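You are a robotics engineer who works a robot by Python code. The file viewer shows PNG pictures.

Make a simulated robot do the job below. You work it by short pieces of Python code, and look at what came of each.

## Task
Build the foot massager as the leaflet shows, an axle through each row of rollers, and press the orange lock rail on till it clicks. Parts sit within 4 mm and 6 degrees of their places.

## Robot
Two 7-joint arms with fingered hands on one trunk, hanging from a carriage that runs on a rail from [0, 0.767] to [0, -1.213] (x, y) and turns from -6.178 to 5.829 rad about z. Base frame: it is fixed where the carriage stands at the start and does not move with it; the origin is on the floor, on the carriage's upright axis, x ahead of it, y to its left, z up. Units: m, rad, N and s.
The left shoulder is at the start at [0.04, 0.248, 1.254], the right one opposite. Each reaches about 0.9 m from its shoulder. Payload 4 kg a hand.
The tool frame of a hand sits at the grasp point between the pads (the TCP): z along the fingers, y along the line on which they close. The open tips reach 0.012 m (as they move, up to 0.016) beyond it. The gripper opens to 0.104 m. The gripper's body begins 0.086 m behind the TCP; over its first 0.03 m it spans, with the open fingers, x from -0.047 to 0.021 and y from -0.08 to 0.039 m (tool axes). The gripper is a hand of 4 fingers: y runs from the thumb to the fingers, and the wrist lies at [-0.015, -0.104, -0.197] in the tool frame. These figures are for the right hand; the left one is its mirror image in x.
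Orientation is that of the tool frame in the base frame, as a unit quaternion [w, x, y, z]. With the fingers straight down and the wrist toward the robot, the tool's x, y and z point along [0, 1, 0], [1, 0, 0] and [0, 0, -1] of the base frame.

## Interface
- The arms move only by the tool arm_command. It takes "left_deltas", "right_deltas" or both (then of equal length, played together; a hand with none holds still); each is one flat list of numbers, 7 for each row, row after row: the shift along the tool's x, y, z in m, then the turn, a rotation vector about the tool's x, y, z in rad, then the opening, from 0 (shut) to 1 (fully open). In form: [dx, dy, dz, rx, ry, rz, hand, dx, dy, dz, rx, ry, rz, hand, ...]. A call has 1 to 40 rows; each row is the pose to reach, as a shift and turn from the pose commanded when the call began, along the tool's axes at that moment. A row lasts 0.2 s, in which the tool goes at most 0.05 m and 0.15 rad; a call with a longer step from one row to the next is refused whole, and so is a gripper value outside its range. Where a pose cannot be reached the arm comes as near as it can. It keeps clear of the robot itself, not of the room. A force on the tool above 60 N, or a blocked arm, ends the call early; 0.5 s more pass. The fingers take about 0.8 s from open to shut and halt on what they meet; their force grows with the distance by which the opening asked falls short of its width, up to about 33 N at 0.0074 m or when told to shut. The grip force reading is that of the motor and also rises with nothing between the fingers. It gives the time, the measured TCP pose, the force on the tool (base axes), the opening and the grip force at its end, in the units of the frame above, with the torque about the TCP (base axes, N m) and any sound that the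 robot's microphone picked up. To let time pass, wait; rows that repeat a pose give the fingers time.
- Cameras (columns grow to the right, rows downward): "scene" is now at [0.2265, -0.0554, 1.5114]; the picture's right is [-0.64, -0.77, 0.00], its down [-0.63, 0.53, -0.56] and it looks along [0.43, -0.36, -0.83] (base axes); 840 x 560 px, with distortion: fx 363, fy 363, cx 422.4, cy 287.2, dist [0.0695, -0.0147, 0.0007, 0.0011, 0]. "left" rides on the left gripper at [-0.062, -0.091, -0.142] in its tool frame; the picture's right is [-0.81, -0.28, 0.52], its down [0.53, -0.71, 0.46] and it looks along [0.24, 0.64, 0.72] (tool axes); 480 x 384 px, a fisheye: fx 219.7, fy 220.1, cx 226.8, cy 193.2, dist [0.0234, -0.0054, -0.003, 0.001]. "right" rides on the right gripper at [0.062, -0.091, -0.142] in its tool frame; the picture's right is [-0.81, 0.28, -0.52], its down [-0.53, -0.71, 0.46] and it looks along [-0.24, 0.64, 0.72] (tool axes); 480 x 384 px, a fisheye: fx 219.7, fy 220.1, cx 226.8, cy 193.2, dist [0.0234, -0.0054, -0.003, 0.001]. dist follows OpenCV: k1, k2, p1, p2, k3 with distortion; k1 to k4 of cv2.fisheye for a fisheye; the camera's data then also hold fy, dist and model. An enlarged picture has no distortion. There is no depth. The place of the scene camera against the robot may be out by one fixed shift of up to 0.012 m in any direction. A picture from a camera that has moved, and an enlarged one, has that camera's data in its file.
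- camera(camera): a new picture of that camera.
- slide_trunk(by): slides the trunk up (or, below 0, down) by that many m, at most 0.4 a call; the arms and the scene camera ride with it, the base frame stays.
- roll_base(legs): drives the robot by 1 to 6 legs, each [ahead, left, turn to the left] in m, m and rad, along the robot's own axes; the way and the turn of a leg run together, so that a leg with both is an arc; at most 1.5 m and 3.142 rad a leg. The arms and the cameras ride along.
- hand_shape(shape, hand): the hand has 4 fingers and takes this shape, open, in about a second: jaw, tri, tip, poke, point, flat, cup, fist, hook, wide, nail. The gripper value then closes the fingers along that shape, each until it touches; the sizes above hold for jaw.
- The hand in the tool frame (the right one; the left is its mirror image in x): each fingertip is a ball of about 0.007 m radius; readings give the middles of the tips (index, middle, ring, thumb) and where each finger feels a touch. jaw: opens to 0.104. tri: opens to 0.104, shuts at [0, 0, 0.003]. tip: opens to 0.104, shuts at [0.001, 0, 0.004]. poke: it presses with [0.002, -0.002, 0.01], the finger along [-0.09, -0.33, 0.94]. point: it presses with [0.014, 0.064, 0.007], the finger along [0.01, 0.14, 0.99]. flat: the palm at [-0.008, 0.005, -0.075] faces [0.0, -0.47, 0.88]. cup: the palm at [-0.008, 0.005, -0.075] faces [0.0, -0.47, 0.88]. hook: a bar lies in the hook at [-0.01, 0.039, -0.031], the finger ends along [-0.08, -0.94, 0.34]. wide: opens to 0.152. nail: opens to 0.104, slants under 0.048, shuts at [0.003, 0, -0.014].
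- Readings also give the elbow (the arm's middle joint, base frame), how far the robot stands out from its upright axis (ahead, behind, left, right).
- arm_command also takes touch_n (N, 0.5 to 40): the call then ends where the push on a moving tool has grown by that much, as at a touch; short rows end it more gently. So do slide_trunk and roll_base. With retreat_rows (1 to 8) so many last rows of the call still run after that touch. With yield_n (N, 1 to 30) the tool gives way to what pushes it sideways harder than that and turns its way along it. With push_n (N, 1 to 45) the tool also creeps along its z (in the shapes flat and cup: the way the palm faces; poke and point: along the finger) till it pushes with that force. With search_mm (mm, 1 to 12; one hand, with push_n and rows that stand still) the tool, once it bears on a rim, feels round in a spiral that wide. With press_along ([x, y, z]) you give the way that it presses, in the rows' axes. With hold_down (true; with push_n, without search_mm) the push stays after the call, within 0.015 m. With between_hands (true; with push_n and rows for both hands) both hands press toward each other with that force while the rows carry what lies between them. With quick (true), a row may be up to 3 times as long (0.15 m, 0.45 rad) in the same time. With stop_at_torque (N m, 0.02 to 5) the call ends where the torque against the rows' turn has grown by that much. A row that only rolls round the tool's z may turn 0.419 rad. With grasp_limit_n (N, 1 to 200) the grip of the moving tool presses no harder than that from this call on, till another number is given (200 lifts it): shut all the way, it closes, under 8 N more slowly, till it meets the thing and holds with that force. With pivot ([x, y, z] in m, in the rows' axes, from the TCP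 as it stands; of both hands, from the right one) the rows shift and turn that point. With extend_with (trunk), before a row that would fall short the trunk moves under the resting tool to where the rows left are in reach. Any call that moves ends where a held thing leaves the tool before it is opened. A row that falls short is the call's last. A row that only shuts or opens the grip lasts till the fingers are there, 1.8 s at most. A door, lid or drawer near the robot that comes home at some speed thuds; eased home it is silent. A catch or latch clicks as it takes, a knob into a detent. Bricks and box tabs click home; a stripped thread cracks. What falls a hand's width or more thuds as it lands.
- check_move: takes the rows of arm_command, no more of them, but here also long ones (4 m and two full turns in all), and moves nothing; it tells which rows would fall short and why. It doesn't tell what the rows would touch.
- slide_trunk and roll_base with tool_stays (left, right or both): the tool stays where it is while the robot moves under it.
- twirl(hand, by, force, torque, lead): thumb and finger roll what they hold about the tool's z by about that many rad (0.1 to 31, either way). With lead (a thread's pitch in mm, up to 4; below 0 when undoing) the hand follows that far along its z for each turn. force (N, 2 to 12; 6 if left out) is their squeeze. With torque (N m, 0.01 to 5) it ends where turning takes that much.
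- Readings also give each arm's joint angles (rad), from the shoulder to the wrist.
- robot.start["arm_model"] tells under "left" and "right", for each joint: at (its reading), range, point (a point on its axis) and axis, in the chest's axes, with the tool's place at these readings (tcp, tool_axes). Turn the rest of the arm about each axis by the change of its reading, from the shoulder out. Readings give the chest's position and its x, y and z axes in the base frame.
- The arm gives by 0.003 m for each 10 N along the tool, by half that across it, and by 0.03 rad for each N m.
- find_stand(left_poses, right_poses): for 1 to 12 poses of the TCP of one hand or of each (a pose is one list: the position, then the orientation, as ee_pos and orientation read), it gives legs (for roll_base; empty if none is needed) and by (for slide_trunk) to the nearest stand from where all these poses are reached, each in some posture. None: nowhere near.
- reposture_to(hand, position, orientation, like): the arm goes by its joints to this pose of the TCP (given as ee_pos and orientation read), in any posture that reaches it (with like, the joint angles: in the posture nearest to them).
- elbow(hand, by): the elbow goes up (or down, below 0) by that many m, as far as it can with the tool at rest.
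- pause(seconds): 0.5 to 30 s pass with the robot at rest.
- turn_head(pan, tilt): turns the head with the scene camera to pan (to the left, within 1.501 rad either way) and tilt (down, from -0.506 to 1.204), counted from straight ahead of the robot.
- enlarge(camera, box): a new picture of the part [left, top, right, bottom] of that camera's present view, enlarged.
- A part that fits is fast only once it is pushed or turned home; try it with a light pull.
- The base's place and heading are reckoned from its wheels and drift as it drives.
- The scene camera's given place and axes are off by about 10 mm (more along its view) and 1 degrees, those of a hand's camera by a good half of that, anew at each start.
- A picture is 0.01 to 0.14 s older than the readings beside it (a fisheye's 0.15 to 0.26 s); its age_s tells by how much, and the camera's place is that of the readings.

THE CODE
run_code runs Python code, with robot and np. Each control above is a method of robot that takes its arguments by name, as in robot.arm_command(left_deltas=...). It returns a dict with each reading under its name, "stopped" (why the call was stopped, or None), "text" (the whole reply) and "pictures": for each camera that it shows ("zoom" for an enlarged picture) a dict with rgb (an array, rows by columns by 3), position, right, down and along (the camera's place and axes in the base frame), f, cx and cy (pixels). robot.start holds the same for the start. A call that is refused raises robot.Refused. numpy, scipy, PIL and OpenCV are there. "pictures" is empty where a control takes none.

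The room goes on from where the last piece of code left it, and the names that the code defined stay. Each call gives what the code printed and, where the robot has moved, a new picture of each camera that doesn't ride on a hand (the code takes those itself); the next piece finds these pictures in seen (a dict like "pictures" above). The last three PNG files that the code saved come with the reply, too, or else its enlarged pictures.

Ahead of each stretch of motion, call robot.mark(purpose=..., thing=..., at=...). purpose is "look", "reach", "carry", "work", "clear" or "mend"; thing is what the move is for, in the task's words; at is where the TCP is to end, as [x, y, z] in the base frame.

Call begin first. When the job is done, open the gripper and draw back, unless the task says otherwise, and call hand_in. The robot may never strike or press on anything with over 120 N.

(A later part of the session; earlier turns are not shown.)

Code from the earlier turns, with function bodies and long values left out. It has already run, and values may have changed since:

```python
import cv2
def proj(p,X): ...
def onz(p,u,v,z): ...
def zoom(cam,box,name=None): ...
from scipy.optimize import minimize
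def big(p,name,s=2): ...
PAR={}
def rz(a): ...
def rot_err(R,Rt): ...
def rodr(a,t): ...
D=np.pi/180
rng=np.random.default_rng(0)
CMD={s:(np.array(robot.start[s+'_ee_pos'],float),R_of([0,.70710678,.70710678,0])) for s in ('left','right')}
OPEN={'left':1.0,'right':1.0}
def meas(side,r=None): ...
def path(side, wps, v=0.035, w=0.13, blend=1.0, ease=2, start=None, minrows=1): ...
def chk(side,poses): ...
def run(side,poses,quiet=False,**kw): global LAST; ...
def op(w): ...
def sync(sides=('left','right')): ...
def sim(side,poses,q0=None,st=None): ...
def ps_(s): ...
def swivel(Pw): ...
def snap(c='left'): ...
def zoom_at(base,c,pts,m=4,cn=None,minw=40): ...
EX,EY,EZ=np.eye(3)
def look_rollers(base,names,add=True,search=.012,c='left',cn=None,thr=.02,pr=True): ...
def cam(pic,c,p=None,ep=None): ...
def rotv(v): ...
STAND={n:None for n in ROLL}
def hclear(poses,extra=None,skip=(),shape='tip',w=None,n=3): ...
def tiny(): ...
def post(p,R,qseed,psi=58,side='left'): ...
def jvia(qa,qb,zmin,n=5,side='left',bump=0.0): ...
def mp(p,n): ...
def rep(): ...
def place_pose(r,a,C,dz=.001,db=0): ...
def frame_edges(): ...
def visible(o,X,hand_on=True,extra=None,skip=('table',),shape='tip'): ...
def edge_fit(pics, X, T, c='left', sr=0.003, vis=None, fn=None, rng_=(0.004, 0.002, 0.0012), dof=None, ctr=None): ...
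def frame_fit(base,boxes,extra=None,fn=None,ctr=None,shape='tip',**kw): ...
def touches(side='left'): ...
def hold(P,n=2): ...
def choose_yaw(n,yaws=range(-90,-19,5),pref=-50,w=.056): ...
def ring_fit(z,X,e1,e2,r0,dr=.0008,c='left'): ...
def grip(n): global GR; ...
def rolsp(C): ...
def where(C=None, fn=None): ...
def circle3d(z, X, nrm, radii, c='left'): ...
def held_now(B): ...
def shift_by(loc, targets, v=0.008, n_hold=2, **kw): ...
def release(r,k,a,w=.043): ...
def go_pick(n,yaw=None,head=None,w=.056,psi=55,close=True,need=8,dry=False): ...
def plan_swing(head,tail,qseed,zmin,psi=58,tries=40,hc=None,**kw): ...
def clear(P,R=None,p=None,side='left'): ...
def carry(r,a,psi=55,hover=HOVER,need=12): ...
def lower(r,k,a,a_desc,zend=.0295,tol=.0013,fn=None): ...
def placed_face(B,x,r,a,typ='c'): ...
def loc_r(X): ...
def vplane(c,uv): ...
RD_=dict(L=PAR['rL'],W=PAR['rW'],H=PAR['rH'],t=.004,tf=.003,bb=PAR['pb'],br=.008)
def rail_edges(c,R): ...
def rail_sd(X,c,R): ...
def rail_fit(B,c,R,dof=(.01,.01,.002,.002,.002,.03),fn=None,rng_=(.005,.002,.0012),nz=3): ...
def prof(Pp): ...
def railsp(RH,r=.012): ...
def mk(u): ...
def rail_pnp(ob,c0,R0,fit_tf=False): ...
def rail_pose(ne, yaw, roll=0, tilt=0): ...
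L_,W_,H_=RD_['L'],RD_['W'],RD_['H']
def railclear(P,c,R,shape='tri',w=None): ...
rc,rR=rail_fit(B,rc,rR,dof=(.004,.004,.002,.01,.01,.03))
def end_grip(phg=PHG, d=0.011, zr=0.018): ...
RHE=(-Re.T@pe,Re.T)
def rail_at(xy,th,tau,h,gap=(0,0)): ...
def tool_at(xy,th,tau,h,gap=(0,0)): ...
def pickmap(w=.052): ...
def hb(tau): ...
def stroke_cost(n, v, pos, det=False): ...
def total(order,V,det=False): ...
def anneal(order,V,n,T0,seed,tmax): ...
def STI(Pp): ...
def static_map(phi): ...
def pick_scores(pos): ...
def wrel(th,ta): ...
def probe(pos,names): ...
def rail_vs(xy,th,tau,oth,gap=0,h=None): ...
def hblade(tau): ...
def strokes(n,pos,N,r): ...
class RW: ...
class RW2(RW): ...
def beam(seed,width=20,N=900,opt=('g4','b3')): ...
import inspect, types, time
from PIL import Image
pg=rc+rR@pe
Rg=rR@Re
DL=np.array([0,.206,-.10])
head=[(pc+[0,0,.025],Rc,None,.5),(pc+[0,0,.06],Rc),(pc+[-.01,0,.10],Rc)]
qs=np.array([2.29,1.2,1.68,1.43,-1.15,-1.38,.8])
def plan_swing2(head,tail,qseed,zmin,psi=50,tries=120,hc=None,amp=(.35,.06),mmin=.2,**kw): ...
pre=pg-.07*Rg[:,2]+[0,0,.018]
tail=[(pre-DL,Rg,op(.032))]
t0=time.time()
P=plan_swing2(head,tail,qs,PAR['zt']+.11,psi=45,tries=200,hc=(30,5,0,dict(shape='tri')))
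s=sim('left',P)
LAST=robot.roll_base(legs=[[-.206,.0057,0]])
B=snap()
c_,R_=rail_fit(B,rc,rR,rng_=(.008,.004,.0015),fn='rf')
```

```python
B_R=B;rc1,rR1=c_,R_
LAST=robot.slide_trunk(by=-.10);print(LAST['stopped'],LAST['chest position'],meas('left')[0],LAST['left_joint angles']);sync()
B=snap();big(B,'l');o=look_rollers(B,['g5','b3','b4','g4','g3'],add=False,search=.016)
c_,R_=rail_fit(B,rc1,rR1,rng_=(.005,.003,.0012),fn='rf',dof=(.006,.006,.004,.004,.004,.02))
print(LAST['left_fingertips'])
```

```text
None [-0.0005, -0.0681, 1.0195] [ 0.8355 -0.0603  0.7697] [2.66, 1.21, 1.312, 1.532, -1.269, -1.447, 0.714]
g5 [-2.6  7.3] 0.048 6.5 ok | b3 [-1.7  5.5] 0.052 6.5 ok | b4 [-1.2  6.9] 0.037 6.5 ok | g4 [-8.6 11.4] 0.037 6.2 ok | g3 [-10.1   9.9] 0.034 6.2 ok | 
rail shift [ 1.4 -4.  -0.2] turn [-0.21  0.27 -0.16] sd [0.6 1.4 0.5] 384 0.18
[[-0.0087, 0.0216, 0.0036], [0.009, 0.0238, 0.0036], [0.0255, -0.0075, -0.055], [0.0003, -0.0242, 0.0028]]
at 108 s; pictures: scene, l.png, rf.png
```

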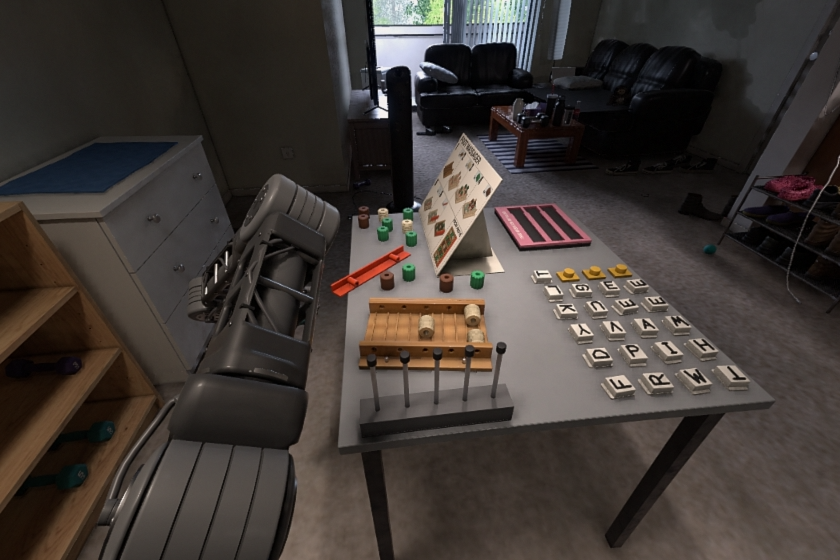

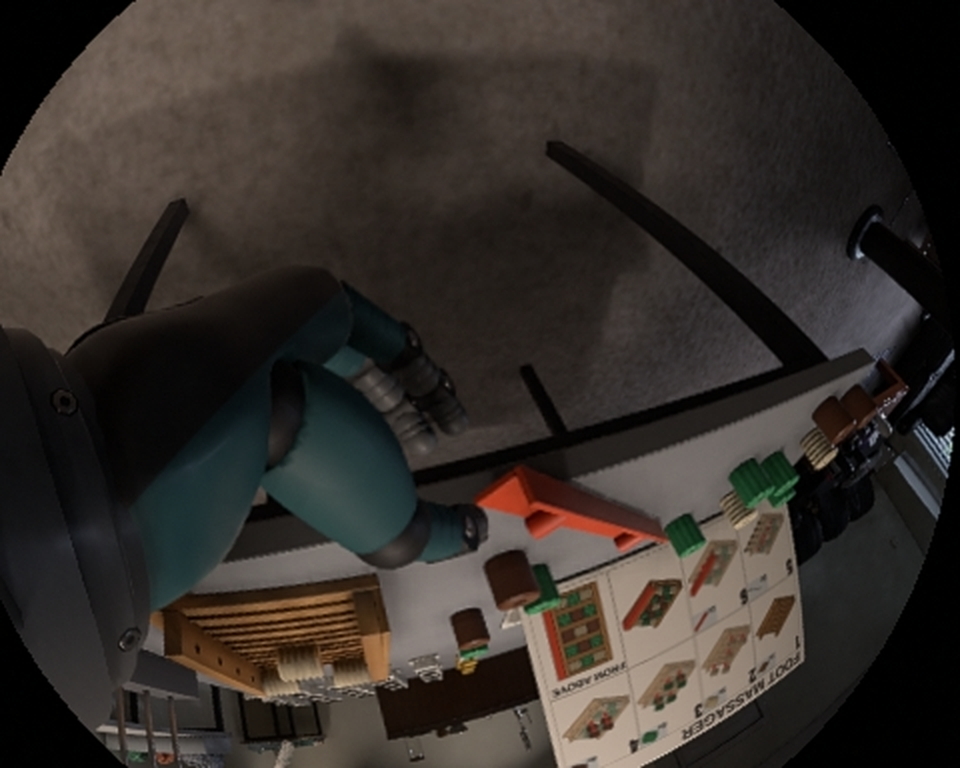

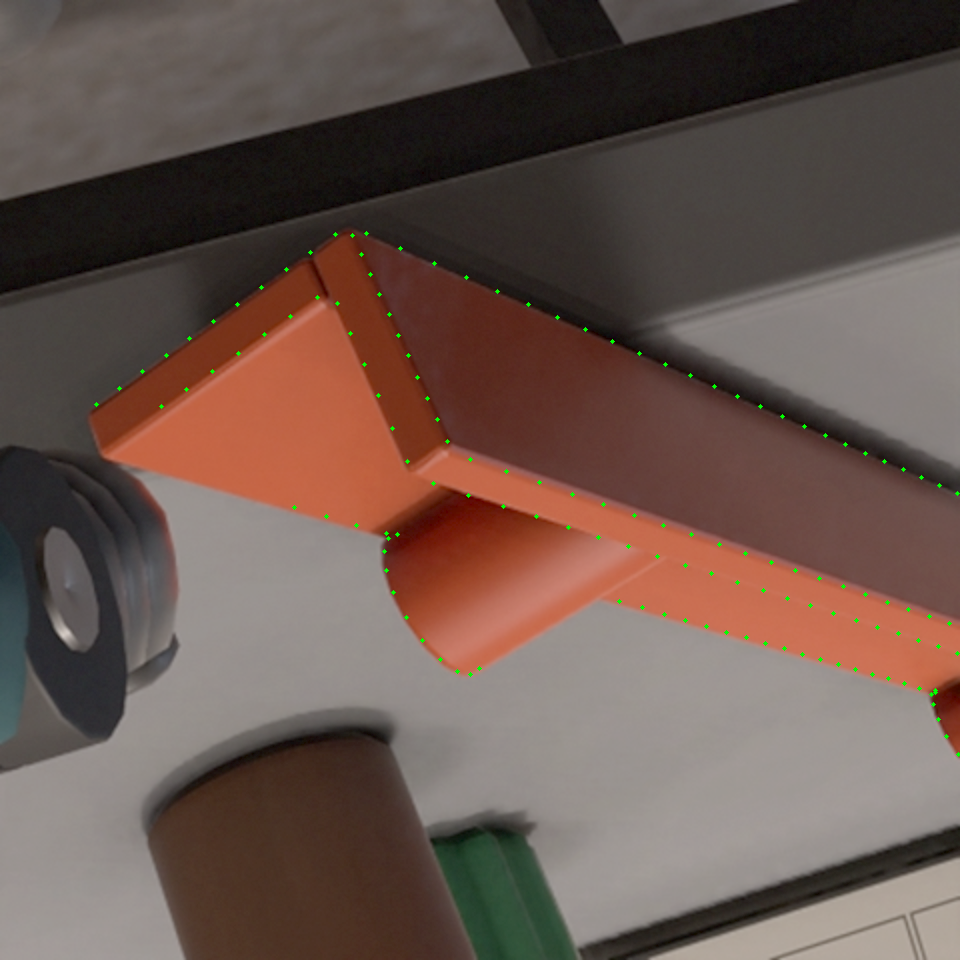

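```python
rc2=.55*rc1+.45*c_;rR2=rotv(.45*rot_err(rR1,R_))@rR1
pe,Re=end_grip(zr=.0165);pg=rc2+rR2@pe;Rg=rR2@Re
P=path('left',[(pg-.035*Rg[:,2]+[0,0,.002],Rg,op(.032),.6),(pg,Rg,op(.03),.35)])
print(len(P),ps_(sim('left',P)),hclear(P,shape='tri'),railclear(P,rc2,rR2))
ok=run('left',hold(P,2))
B=snap();big(B,'l');c_,R_=rail_fit(B,rc2,rR2,rng_=(.004,.002,.0012),fn='rf',dof=(.004,.004,.003,.004,.004,.01))
p,R=meas('left');ft=np.array(LAST['left_fingertips']);print(((p+ft@R.T-c_)@R_*1000).round(1))
```

```text
6 {'e': np.float64(0.0001), 'm': 0.29, 'c': 0.122, 'q': array([ 2.68,  1.21,  1.46,  1.44, -1.3 , -1.27,  0.76]), 'el': array([ 0.56, -0.13,  1.1 ]), 'dq': 0.05} [(21, 'table', 5, 14), (99, 'b3', 5, 14), (104, 'farwall', 5, 8)] (1, 5, 5)
t110.1 stop=None pos=[ 0.8716 -0.116   0.7481] err=[ 1.5  0.3 -1.6] rerr=[0.2 0.1 0.1] F=[-0.5, -0.6, -0.1] w=0.0303 g=0.0 q=[2.608, 1.208, 1.497, 1.436, -1.274, -1.286, 0.771] el=[0.565, -0.1375, 1.0917] chest=[0.0005, -0.0676, 1.0187]
    ["left joints allow a turn about the tool's z of: [3.142, -1.222]"]
rail shift [ 1.1 -3.5 -0.1] turn [-0.27  0.17 -0.14] sd [0.5 1.2 0.5] 339 0.2
[[123.4 -35.2  27.8]
 [125.9 -36.2  10.3]
 [186.7  -5.9   3.7]
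 [125.4   9.5  19.1]]
at 110 s; pictures: scene, l.png, rf.png
```

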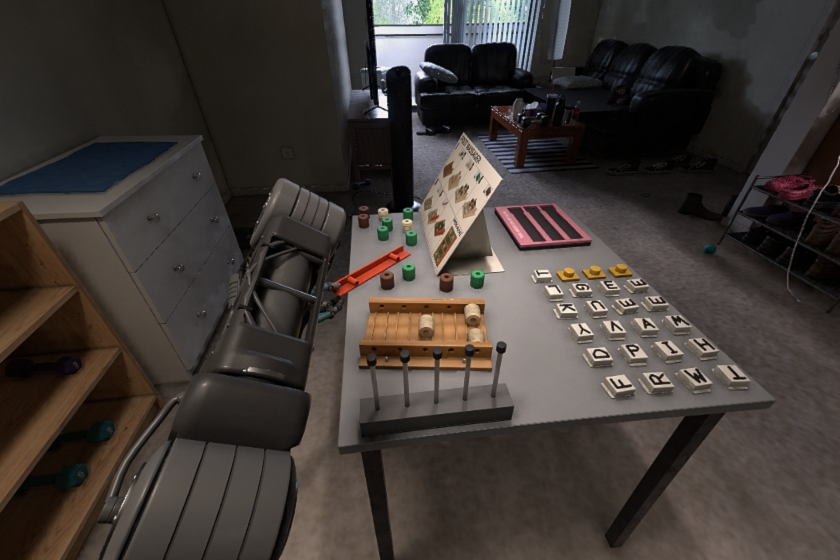

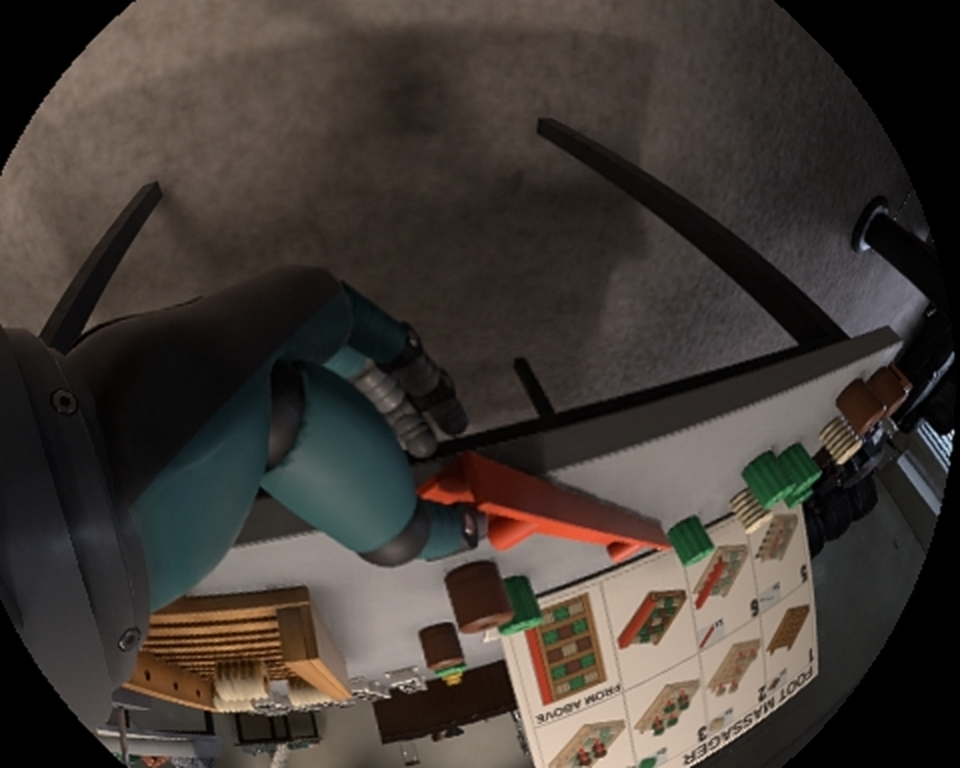

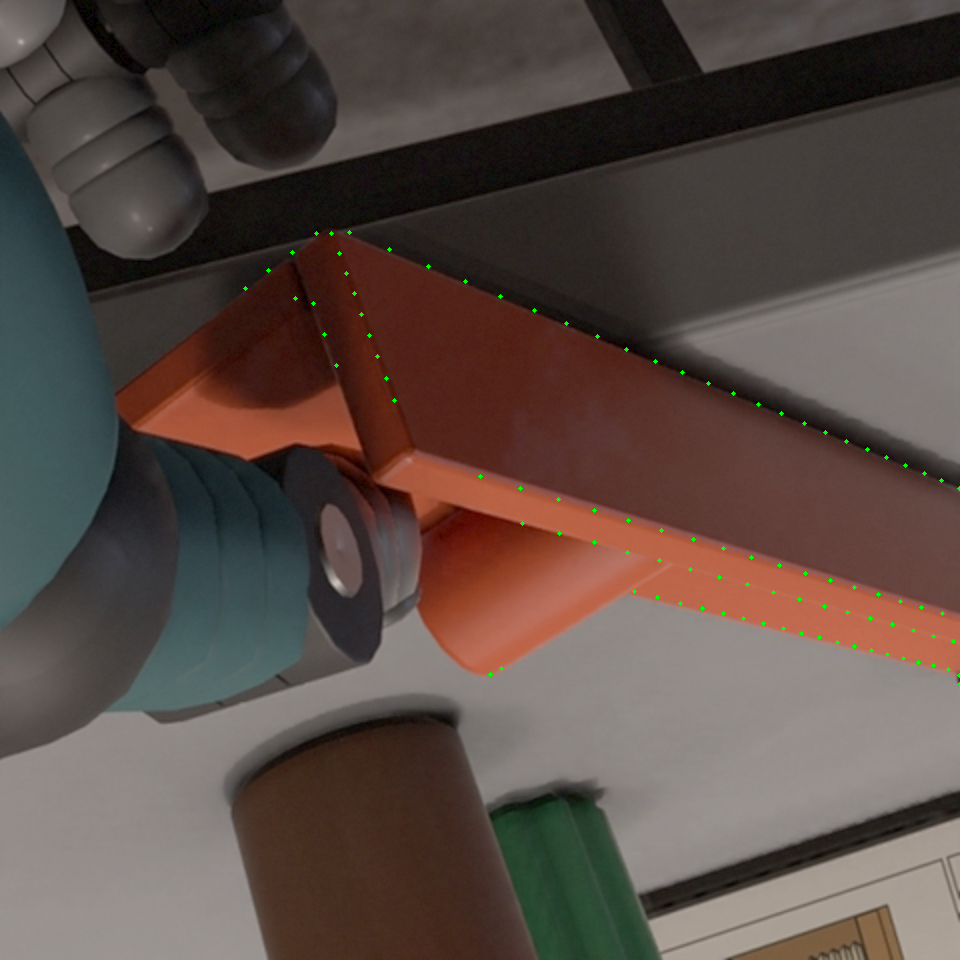

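```python
rc3=.5*rc2+.5*c_;rR3=R_
pc,Rc=CMD['left'];pn=pc+rR3@np.array([-.002,.001,-.0015])
ok=run('left',[(pn,Rc,op(.022)),(pn,Rc,0.),(pn,Rc,0.)],grasp_limit_n=200)
B=snap();c_,R_=rail_fit(B,rc3,rR3,rng_=(.004,.002,.0012),fn='rf',dof=(.002,.002,.003,.03,.03,.03))
p,R=meas('left');ft=np.array(LAST['left_fingertips']);print(((p+ft@R.T-c_)@R_*1000).round(1))
```

```text
t112.5 stop=None pos=[ 0.8713 -0.1178  0.7489] err=[ 1.   1.  -1.8] rerr=[0.4 0.1 0.1] F=[-0.6, 1.0, 0.0] w=0.0 g=33.1 q=[2.608, 1.204, 1.503, 1.436, -1.276, -1.279, 0.773] el=[0.565, -0.1335, 1.0956] chest=[0.0005, -0.0675, 1.0187]
    ['left_touch: [[-0.0089, -0.0013, 0.003], [0.0086, -0.002, 0.0026], -, [-0.0002, -0.0065, 0.0024]]', "left joints allow a turn about the tool's z of: [3.142, -1.396]"]
rail shift [1.3 1.4 1.3] turn [-2.17  2.18  0.96] sd [0.5 1.  0.4] 329 0.09
[[120.1 -15.6  25.3]
 [123.1 -15.3   9.4]
 [190.9  -6.3   4.7]
 [122.2  -0.7  18.2]]
at 113 s; pictures: scene, rf.png
```

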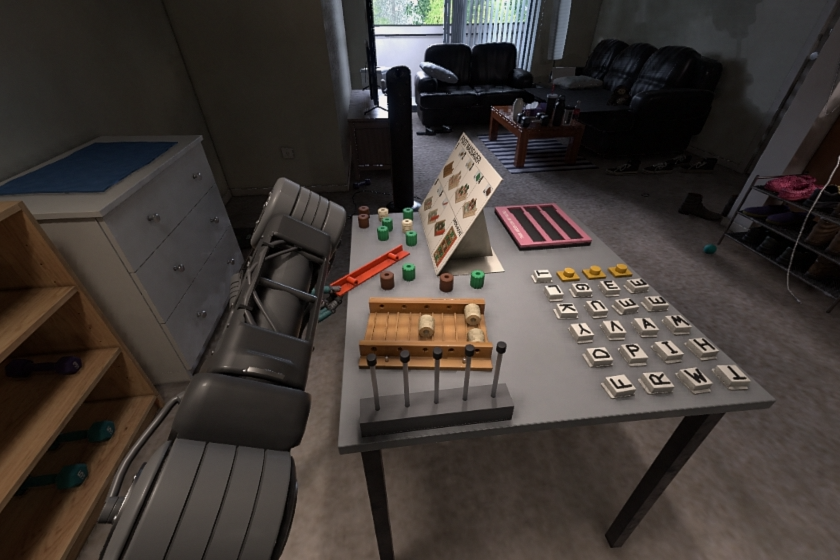

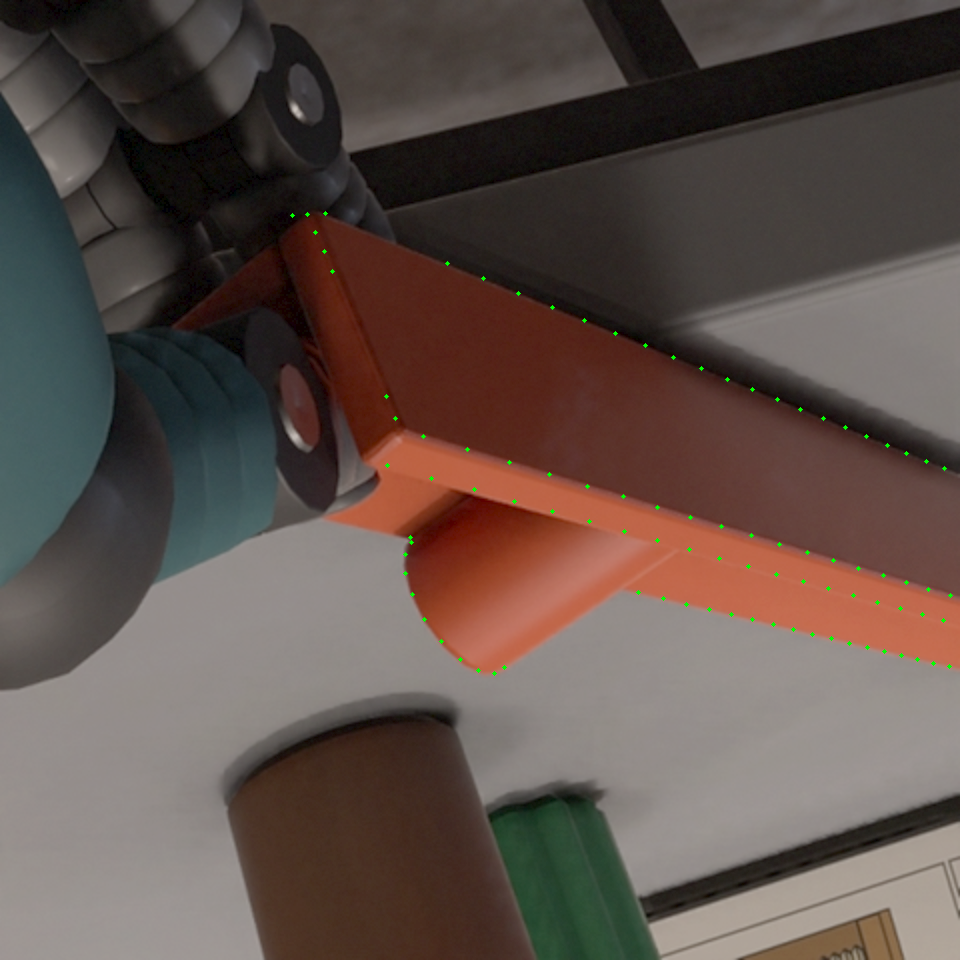

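```python
p,R=meas('left');RH=(R.T@(c_-p),R.T@R_);RH0=RH;print((RH[0]*1000).round(1),(rot_err(RHE[1],RH[1])/D).round(1))
def tool_of(c,R,RH_=None):
    RH_=RH_ or RH;Rh=R@RH_[1].T;return c-Rh@RH_[0],Rh
def rail_of(p,R,RH_=None):
    RH_=RH_ or RH;return p+R@RH_[0],R@RH_[1]
ft0=c_+R_@np.array([-L_,-W_,0]);yw=np.degrees(np.arctan2(R_[1,0],R_[0,0]));roll0=np.degrees(np.arctan2(R_[2,1],R_[2,2]));print(ft0,yw,roll0)
wp=[]
for t in np.linspace(0,1,7)[1:]:
    Rr=rz(yw*D)@rodr(EY,-11*min(1,t*1.3)*D)@rodr(EX,roll0*(1-t)*D);f=np.array([ft0[0],ft0[1],PAR['zt']+.002+.004*t]);wp.append((*tool_of(f-Rr@np.array([-L_,-W_,0]),Rr),0.,.9))
wp.append((wp[-1][0]+[0,0,.018],wp[-1][1],0.,.4))
P=path('left',wp);print(len(P),ps_(sim('left',P)),hclear(P,shape='tri',w=.01),hclear(P,shape='tri',w=.01,extra=railsp(RH),skip=('table',)),chk('left',P).split('\n')[0])
robot.mark(purpose='carry',thing='orange lock rail (as a hook for the far rollers)',at=P[-1][0].tolist())
ok=run('left',hold(P,2))
B=snap();big(B,'l');p,R=meas('left');c_,R_=rail_fit(B,*rail_of(p,R),rng_=(.006,.003,.0012),fn='rf',dof=(.01,.01,.01,.05,.05,.05))
print(LAST['left_torque'],(rot_err(RH0[1],R.T@R_)/D).round(1))
```

```text
[ -5.9 -15.4 126. ] [ 1.2 -0.6 -3.4]
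[ 1.03387783 -0.31997377  0.75113465] 132.84557933405185 93.46649927899772
17 {'e': np.float64(0.0001), 'm': 0.36, 'c': 0.078, 'q': array([ 2.08,  0.74,  1.84,  1.96, -0.11, -1.11, -0.95]), 'el': array([ 0.5 , -0.29,  1.12]), 'dq': 0.14} [(18, 'table', 0, 14), (83, 'b3', 13, 4), (83, 'farwall', 14, 5)] [(22, 'b3', 13, 41), (33, 'g4', 2, 28), (36, 'g5', 14, 35)] every row is in reach
t116.4 stop=None pos=[ 0.8654 -0.1348  0.84  ] err=[ 1.1  0.7 -2.2] rerr=[0.  0.1 0.3] F=[1.1, 0.1, -0.9] w=0.0 g=33.1 q=[2.039, 0.742, 1.866, 1.957, -0.091, -1.107, -0.934] el=[0.4955, -0.2942, 1.1144] chest=[-0.0012, -0.0682, 1.0219]
    ['left_touch: [[-0.0096, -0.0007, 0.0027], [0.0091, -0.002, 0.0028], -, [0.0, -0.0072, 0.002]]', "left joints allow a turn about the tool's z of: [3.665, -1.047]"]
rail shift [-2.8  3.7  0.2] turn [ 1.2  -0.98  0.34] sd [2.1 1.  1.4] 167 0.39
[0.08, 0.07, -0.01] [-0.9  0.2  1.3]
at 116 s; pictures: scene, l.png, rf.png
```

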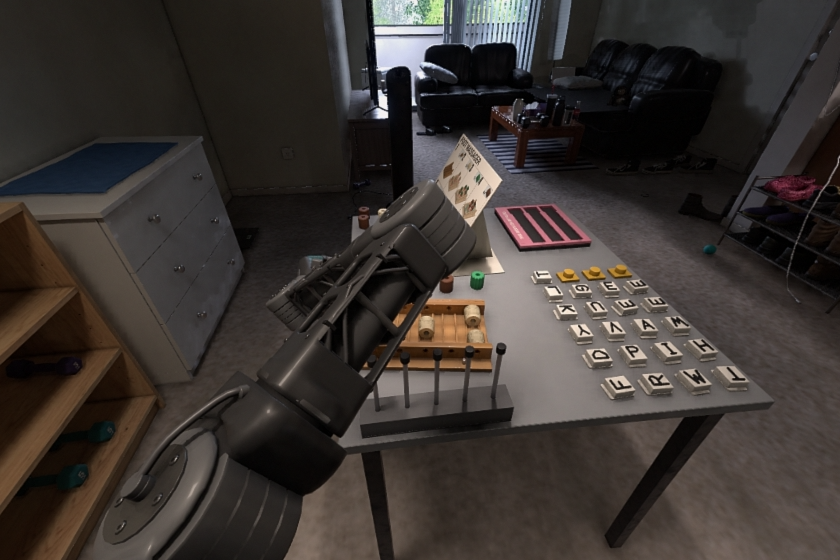

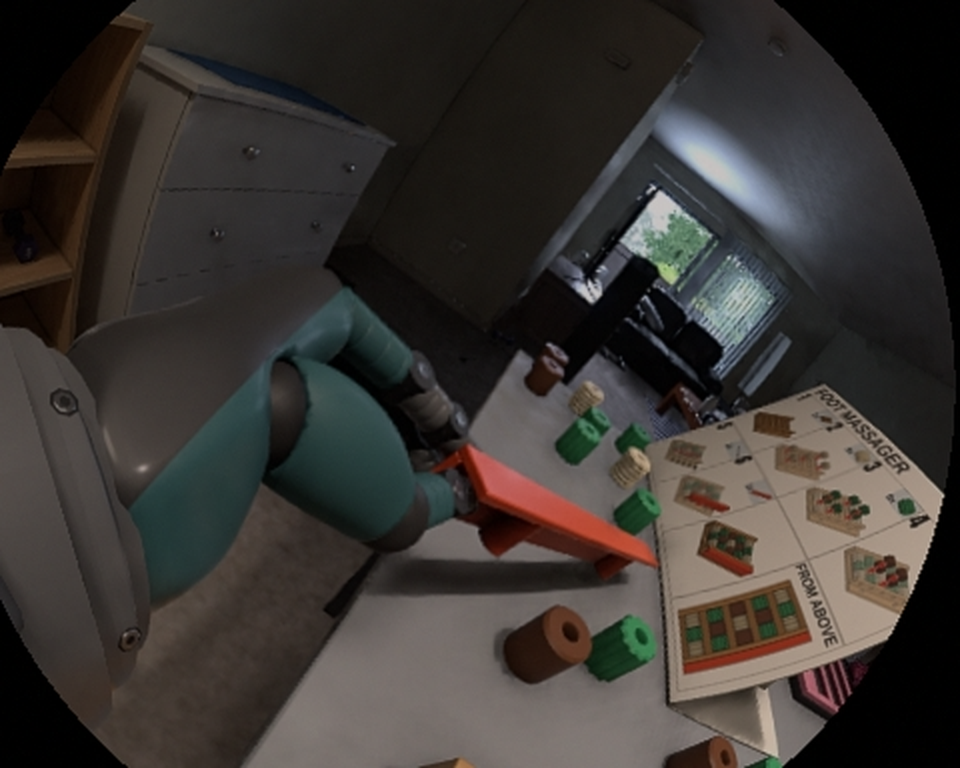

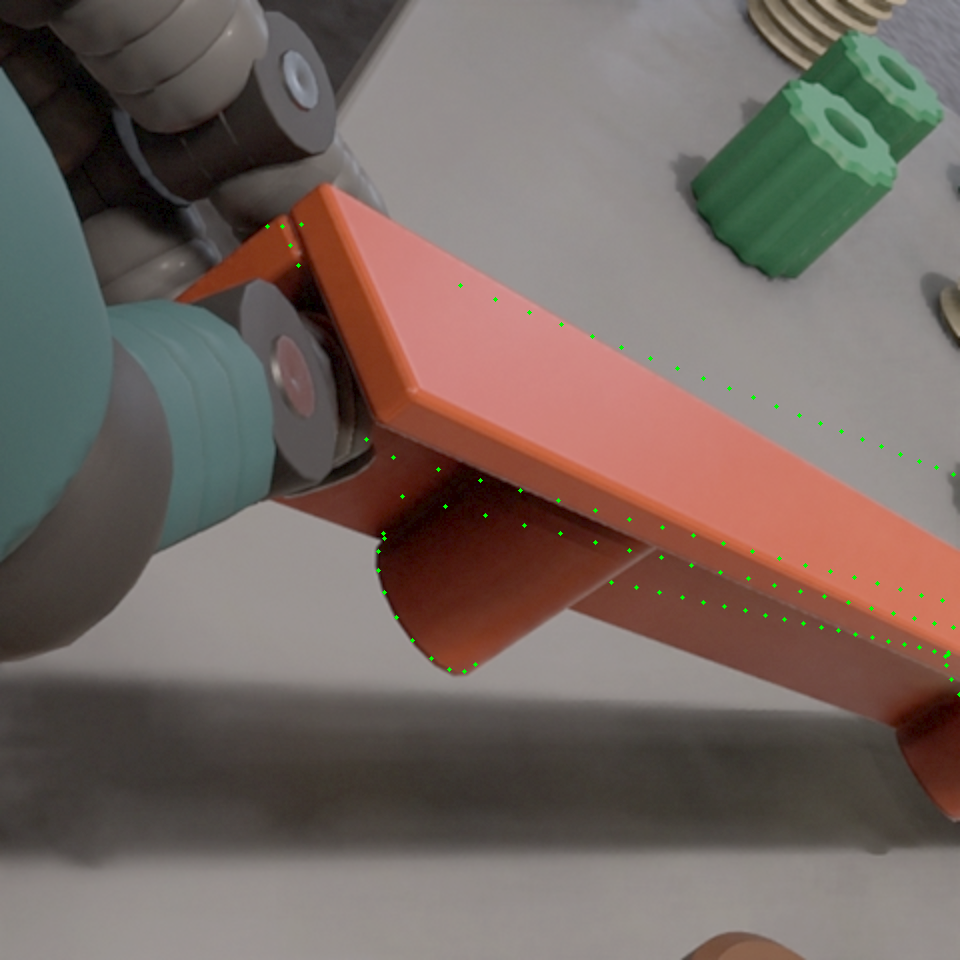

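```python
def omask(rgb):
    r,g,b=[rgb[...,i].astype(float) for i in range(3)];return ((r-g)/(r+g+8)>.24)&(r>45)&((r-b)/(r+b+8)>.25)
def rail_polys(c,R):
    L,W,H,t,tf=[RD_[k] for k in('L','W','H','t','tf')];out=[]
    out.append(np.array([[a,b,z] for a in(-L,L) for b in(-W,W) for z in(H-tf,H)]));out.append(np.array([[a,b,z] for a in(-L,L) for b in(-W,-W+t) for z in(0,H)]))
    th=np.arange(0,6.28,.4)
    for s in(-1,1):out.append(np.array([[s*RD_['bb']+RD_['br']*np.cos(u),RD_['br']*np.sin(u),z] for u in th for z in(0,H-tf)]))
    return [c+o@R.T for o in out]
def sil(cq,c,R,shape,k=.5):
    m=np.zeros((int(shape[0]*k),int(shape[1]*k)),np.uint8)
    for X in rail_polys(c,R):
        cv2.fillConvexPoly(m,cv2.convexHull(np.round(((proj(cq,X)+.5)*k-.5)*16).astype(np.int32)),255,cv2.LINE_AA,4)
    return m/255.
Zr=zoom('left',[205,205,345,305],'z');cq=cam(Zr,'left');M=cv2.resize(omask(Zr['rgb']).astype(np.float32),None,fx=.5,fy=.5,interpolation=cv2.INTER_AREA)
p,R=meas('left');c0,R0_=rail_of(p,R,RH0);pv=p+R@[0,-.004,.003]
def pose_u(u): Q=R@rotv(np.array(u[:3])*D)@R.T;return pv+Q@(c0-pv)+R@np.array(u[3:])*.001,Q@R0_
def cost(u): return np.abs(sil(cq,*pose_u(u),Zr['rgb'].shape)-M).sum()+5*np.sum(np.array(u[3:])**2)
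res=sorted([(cost([a,b,0,0,0,0]),a,b) for a in range(-16,17,2) for b in range(-12,13,2)])[:4];print(res)
r=minimize(cost,[res[0][1],res[0][2],0,0,0,0],method='Powell',options=dict(xtol=.02,ftol=1e-4));print(r.x.round(2),r.fun)
c_,R_=rail_fit(B,*pose_u(r.x),rng_=(.002,.0012),fn='rf',dof=(.002,.002,.002,.02,.02,.02))
RH=(R.T@(c_-p),R.T@R_);print((rot_err(RH0[1],RH[1])/D).round(1),RH[0],'tip foot',c_+R_@[-L_,-W_,0]-[0,0,PAR['zt']],(np.array(LAST['left_fingertips'])-RH[0])@RH[1]*1000)
```

```text
[(np.float64(4909.730392156863), 2, 4), (np.float64(5033.942156862745), -2, 6), (np.float64(5042.6754901960785), 0, 4), (np.float64(5149.330392156862), 0, 6)]
[ 1.69  4.97  0.19 -0.97  2.39  0.84] 4121.035750603111
rail shift [-2.5  0.5  1.6] turn [-0.13  0.25  0.12] sd [0.9 0.5 0.6] 361 0.17
[ 1.7  5.  -0.1] [ 0.00305006 -0.01804687  0.1239053 ] tip foot [ 1.02649379 -0.31635433  0.00202596] [[119.42511718 -14.79996887  23.37183472]
 [120.95271783 -14.53769243   7.2939727 ]
 [190.64050625  -6.9518416   -2.62807408]
 [121.10890849  -1.09439698  16.00622912]]
at 116 s; pictures: z.png, rf.png
```

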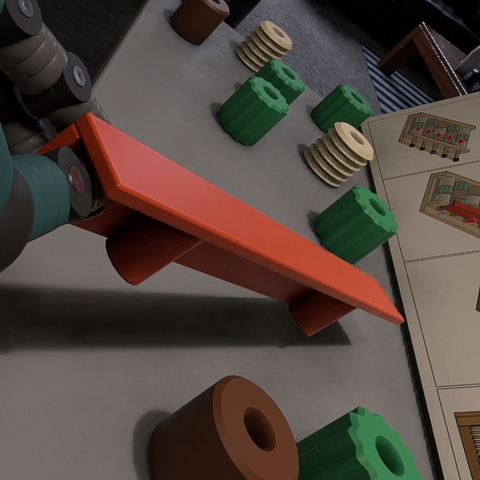

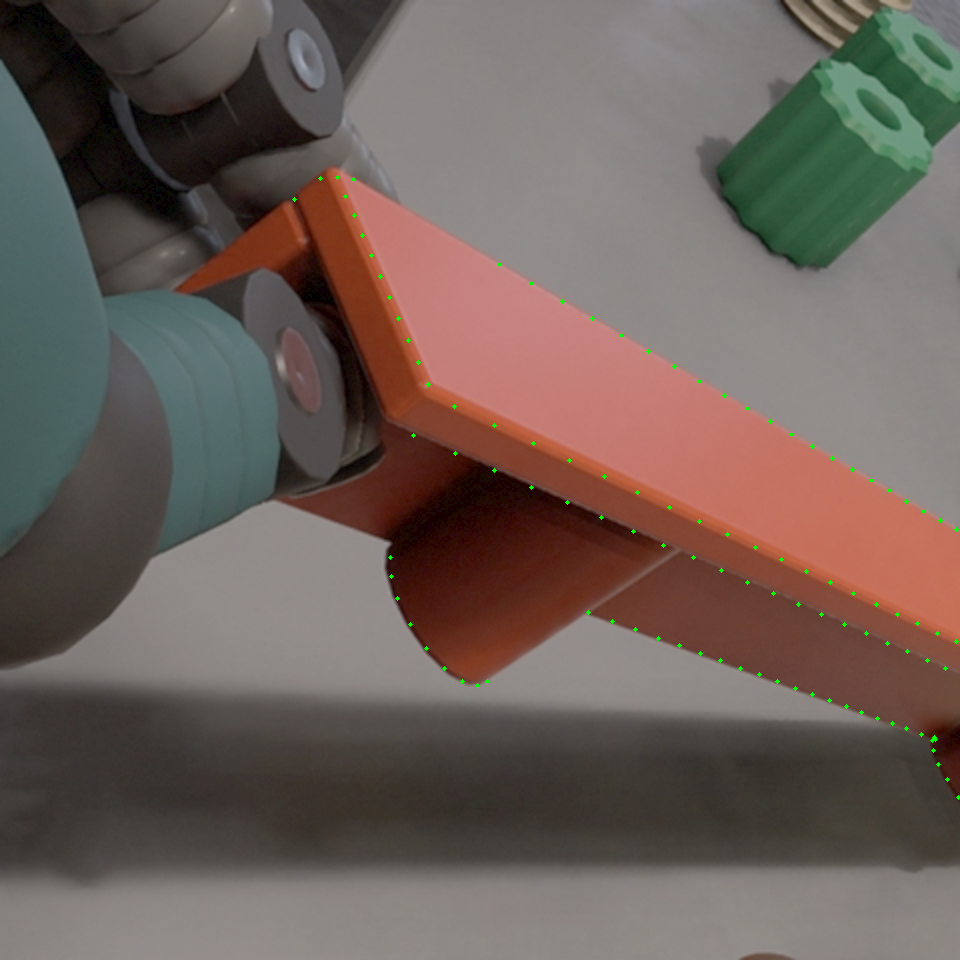

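```python
for k in range(2):
    r=robot.pause(seconds=1.5);print([l for l in r['text'].split('\n') if l.startswith('left_') and ('force' in l or 'torque' in l or 'touch' in l)])
B=snap();p,R=meas('left',r);c_,R_=rail_fit(B,*rail_of(p,R),rng_=(.002,.0012),dof=(.002,.002,.002,.02,.02,.02))
Z=zoom_at(B,'left',np.array([c_+R_@[a,b,z] for a in(-L_-.01,-.06) for b in(-.02,.02) for z in(-.01,.04)]),m=2);Image.fromarray((255*(Z['rgb']/255.)**.7).astype(np.uint8)).resize((960,960),Image.LANCZOS).save('z.png')
```

```text
['left_wrist_force: [-0.1, 0.8, -1.1]', 'left_mean force: [0.05, 0.0, -0.57]', 'left_torque: [0.07, 0.03, 0.04]', 'left_finger_force: 33.1', 'left_touch: [[-0.0092, -0.0007, 0.0028], [0.0091, -0.0021, 0.0019], -, [0.0001, -0.0071, 0.0024]]']
['left_wrist_force: [0.1, -0.8, -0.3]', 'left_mean force: [0.19, -0.24, -0.61]', 'left_torque: [0.07, 0.07, 0.0]', 'left_finger_force: 33.1', 'left_touch: [[-0.0087, -0.0023, 0.0031], [0.0097, -0.0014, 0.0028], -, [0.0003, -0.0072, 0.0019]]']
rail shift [-1.2  0.5  0.3] turn [ 0.18 -0.09 -0.  ] sd [0.9 0.5 0.6] 367 0.08
at 119 s; pictures: scene, z.png
```

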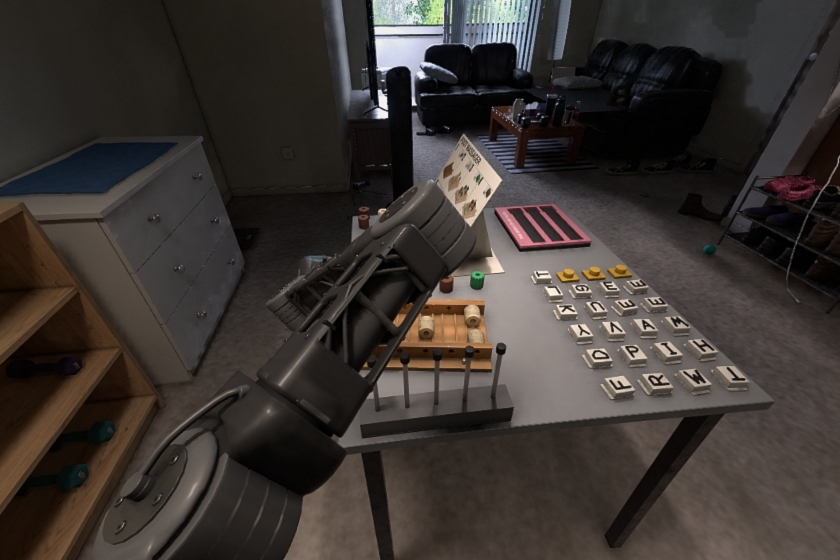

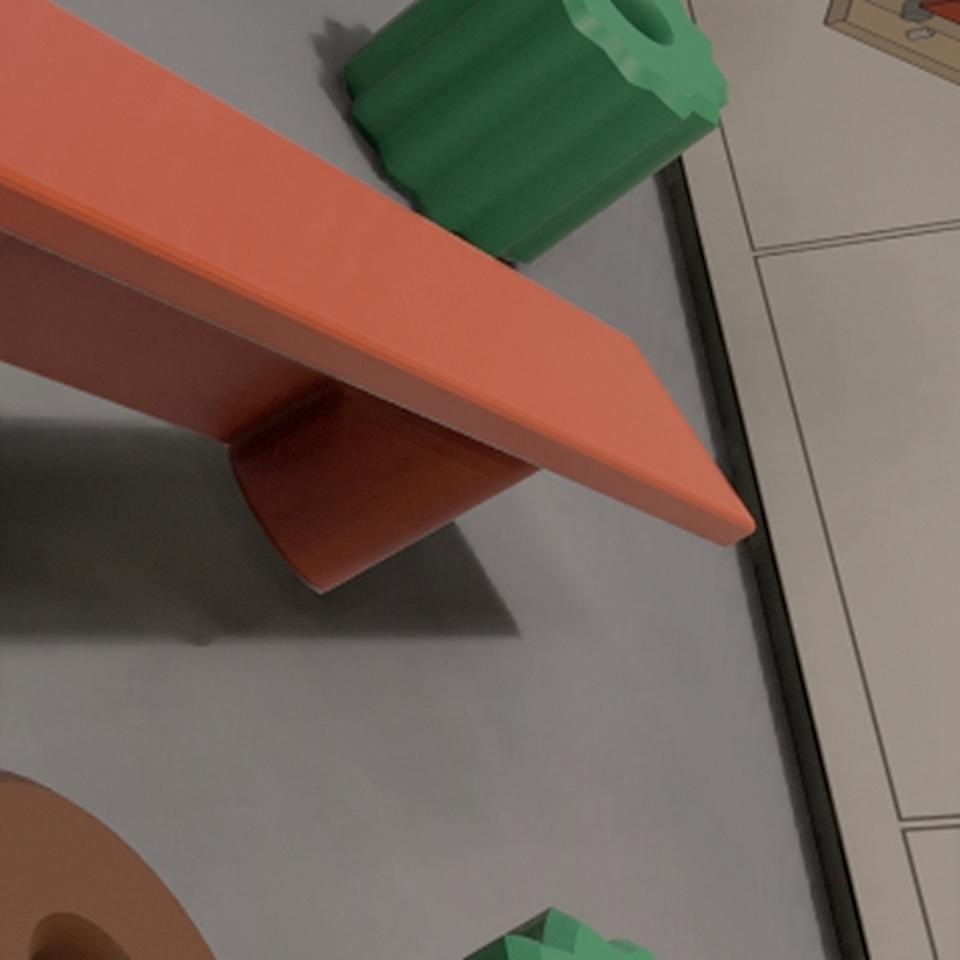

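```python
r=robot.camera(camera='left');print([k for k in r.keys()])
TT=[];FF=[]
for k in range(12):
    r=robot.arm_command(left_deltas=[0,0,0,0,0,0,0.]) if False else robot.camera(camera='left')
    if 'left_torque' in r: TT.append(r['left_torque']);FF.append(r['left_wrist_force'])
print(TT[:4],len(TT))
cq=cam(Z,'left');k=960/Z['rgb'].shape[0];print(Z['rgb'].shape)
for nm,pt in (('foot out',[-L_,-W_,0]),('foot in',[-L_,-W_+.0042,0]),('top in',[-L_,W_,H_]),('top out',[-L_,-W_,H_])):
    X=c_+R_@pt;print(nm,(X-[0,0,PAR['zt']]).round(4),(proj(cq,X)[0]*k).round())
for uv in ((520,637),(455,525),(0,420),(225,420),(0,637)):
    print(uv,onz(cq,uv[0]/k,uv[1]/k,PAR['zt']).round(4))
Sc=robot.camera(camera='right')['pictures']['right'];big(Sc,'r')
```

```text
['stopped', 'text', 'taken', 'pictures']
[] 0
(480, 480, 3)
foot out [ 1.0254 -0.3158  0.002 ] [387. 474.]
foot in [ 1.0222 -0.3186  0.0021] [407. 508.]
top in [ 1.0142 -0.3384  0.0344] [758. 529.]
top out [ 1.0319 -0.3225  0.0341] [624. 334.]
(520, 637) [ 1.0187 -0.3373  0.7508]
(455, 525) [ 1.0292 -0.3285  0.7508]
(0, 420) [ 0.9874 -0.2608  0.7508]
(225, 420) [ 1.0155 -0.2925  0.7508]
(0, 637) [ 0.9585 -0.2631  0.7508]
at 119 s; pictures: r.png
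```

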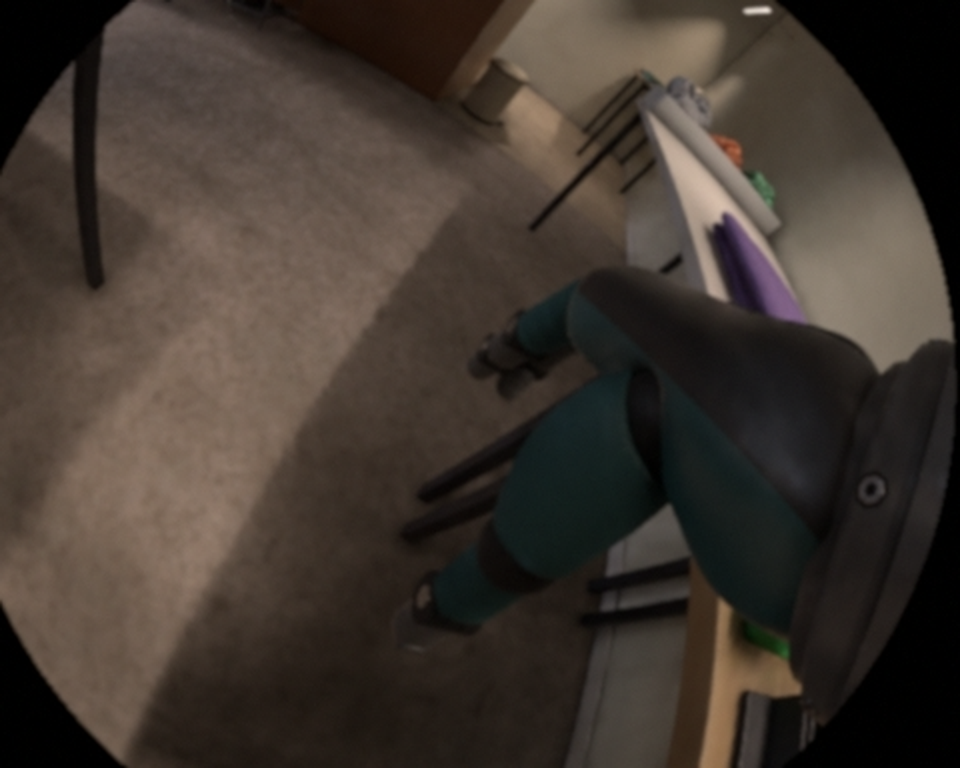

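```python
def inhand(guess=None,fn=None,pr=True):
    global B
    B=snap();p,R=meas('left');Zr=zoom('left',[205,205,345,325]);cq=cam(Zr,'left');M=cv2.resize(omask(Zr['rgb']).astype(np.float32),None,fx=.5,fy=.5,interpolation=cv2.INTER_AREA)
    c0,R0_=rail_of(p,R,guess or RH);pv=p+R@[0,-.004,.003]
    def pose_u(u): Q=R@rotv(np.array(u[:3])*D)@R.T;return pv+Q@(c0-pv)+R@np.array(u[3:])*.001,Q@R0_
    def cost(u):
        S=sil(cq,*pose_u(u),Zr['rgb'].shape);return np.abs(S-M[:S.shape[0],:S.shape[1]]).sum()+20*np.sum(np.array(u[3:])**2)+2*u[2]**2
    res=sorted([(cost([a,b,0,0,0,0]),a,b) for a in range(-6,7,2) for b in range(-8,15,2)])[0]
    r=minimize(cost,[res[1],res[2],0,0,0,0],method='Powell',options=dict(xtol=.03,ftol=3e-4))
    c_,R_=rail_fit(B,*pose_u(r.x),rng_=(.002,.0012),fn=fn,dof=(.001,.001,.001,.02,.02,.02))
    N=(R.T@(c_-p),R.T@R_);print('turn in hand since grasp',(rot_err(RH0[1],N[1])/D).round(1),'tip foot',(c_+R_@[-L_,-W_,0]-[0,0,PAR['zt']]).round(4),'tips',((np.array(LAST['left_fingertips'])-N[0])@N[1]*1000)[[0,1,3]].round(0).tolist());return N
pc,Rc=CMD['left'];P=path('left',[(pc+[0,0,.025],Rc,0.)],v=.006)
ok=run('left',hold(P,3));print(LAST['left_torque'],LAST.get('left_mean force'))
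N1=inhand(fn='rf')
```

```text
t121.3 stop=None pos=[ 0.8659 -0.1358  0.8655] err=[ 1.6 -0.3 -1.7] rerr=[0.  0.1 0.3] F=[-1.0, 0.3, -1.0] w=0.0 g=32.9 q=[2.08, 0.698, 1.794, 1.981, -0.145, -1.086, -0.892] el=[0.4862, -0.2982, 1.1276] chest=[-0.0003, -0.0673, 1.0215]
    ['left_touch: [[-0.0092, -0.0022, 0.0036], [0.0096, -0.0022, 0.003], -, [-0.0007, -0.0066, 0.0016]]', "left joints allow a turn about the tool's z of: [3.84, -1.047]"]
[0.07, 0.05, 0.0] [-0.28, -0.14, -0.9]
rail shift [-1.  -0.2  0. ] turn [-0.85  0.08  0.09] sd [0.7 0.4 0.4] 358 0.17
turn in hand since grasp [1.7 4.5 2. ] tip foot [ 1.0251 -0.3193  0.0264] tips [[120.0, -15.0, 27.0], [121.0, -16.0, 10.0], [122.0, -2.0, 19.0]]
at 121 s; pictures: scene, rf.png
```

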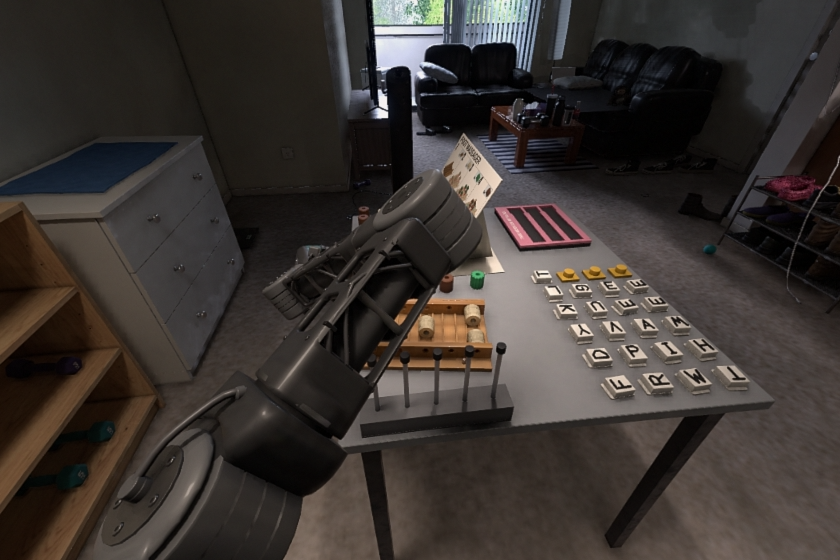

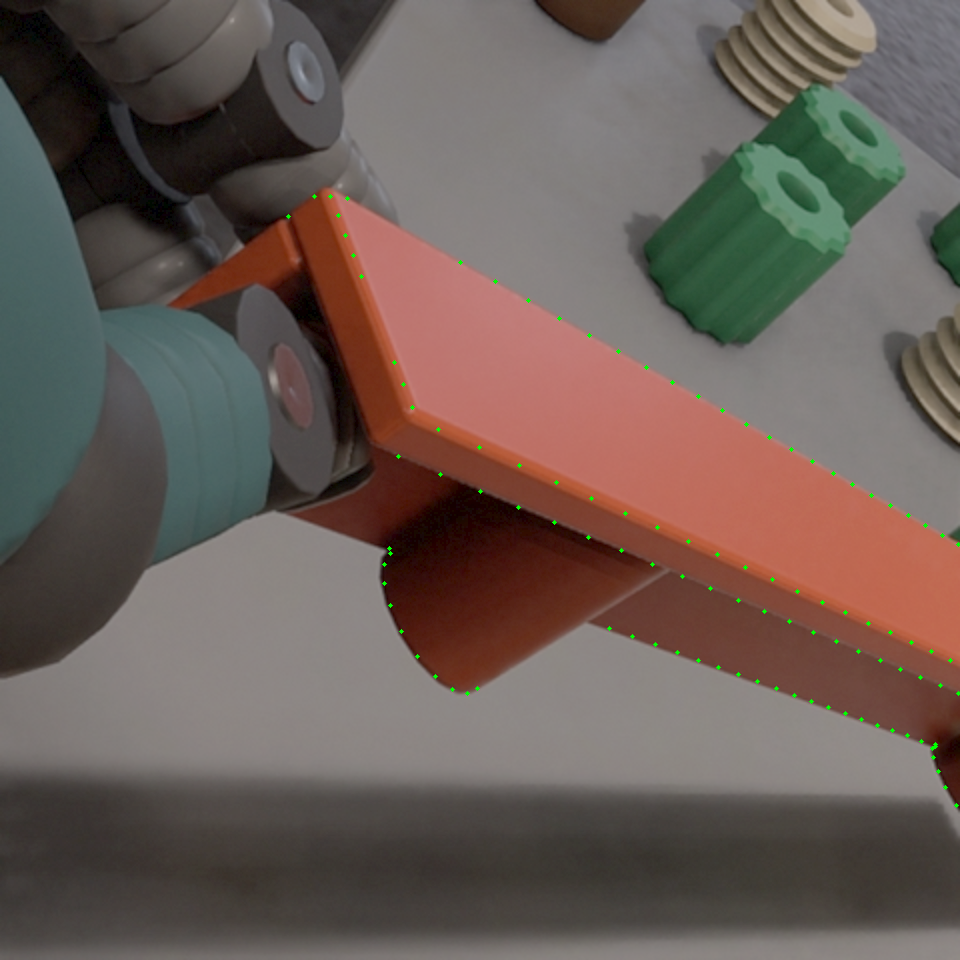

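```python
RH=((RH[0]+N1[0])/2,rotv(.5*rot_err(RH[1],N1[1]))@RH[1])
big(B,'l');o=look_rollers(B,list(STAND),add=False,search=.014)
Sx=snap('scene');o2=look_rollers(Sx,list(STAND),add=False,c='scene',cn='scene0',search=.02) if False else None
for nm,b in (('z1',[255,190,345,270]),): Zz=zoom('left',b);Image.fromarray((255*(Zz['rgb']/255.)**.7).astype(np.uint8)).resize((960,int(960*Zz['rgb'].shape[0]/Zz['rgb'].shape[1])),Image.LANCZOS).save(nm+'.png')
print(cam(B,'left')['position'])
```

```text
b_far1 [-3.3  0.6] 0.059 6.5 ok | b_far2 [-3.1  0.6] 0.059 6.5 ok | c1 [-2.8  0.9] 0.043 6.5 ok | g1 [-2.7  1.1] 0.052 6.5 ok | g2 [-2.8  0.8] 0.055 6.5 ok | g3 [-2.7  0.8] 0.056 6.5 ok | c2 [-2.5  0.9] 0.048 6.5 ok | g4 [-2.7  1.2] 0.053 6.5 ok | g5 [-1.9  1.5] 0.059 6.5 ok | b3 [-1.6  1.1] 0.06 6.5 ok | b4 [-1.6  2.3] 0.057 6.5 ok | 
[ 0.72208401 -0.12102837  0.96783263]
at 121 s; pictures: l.png, z1.png
```

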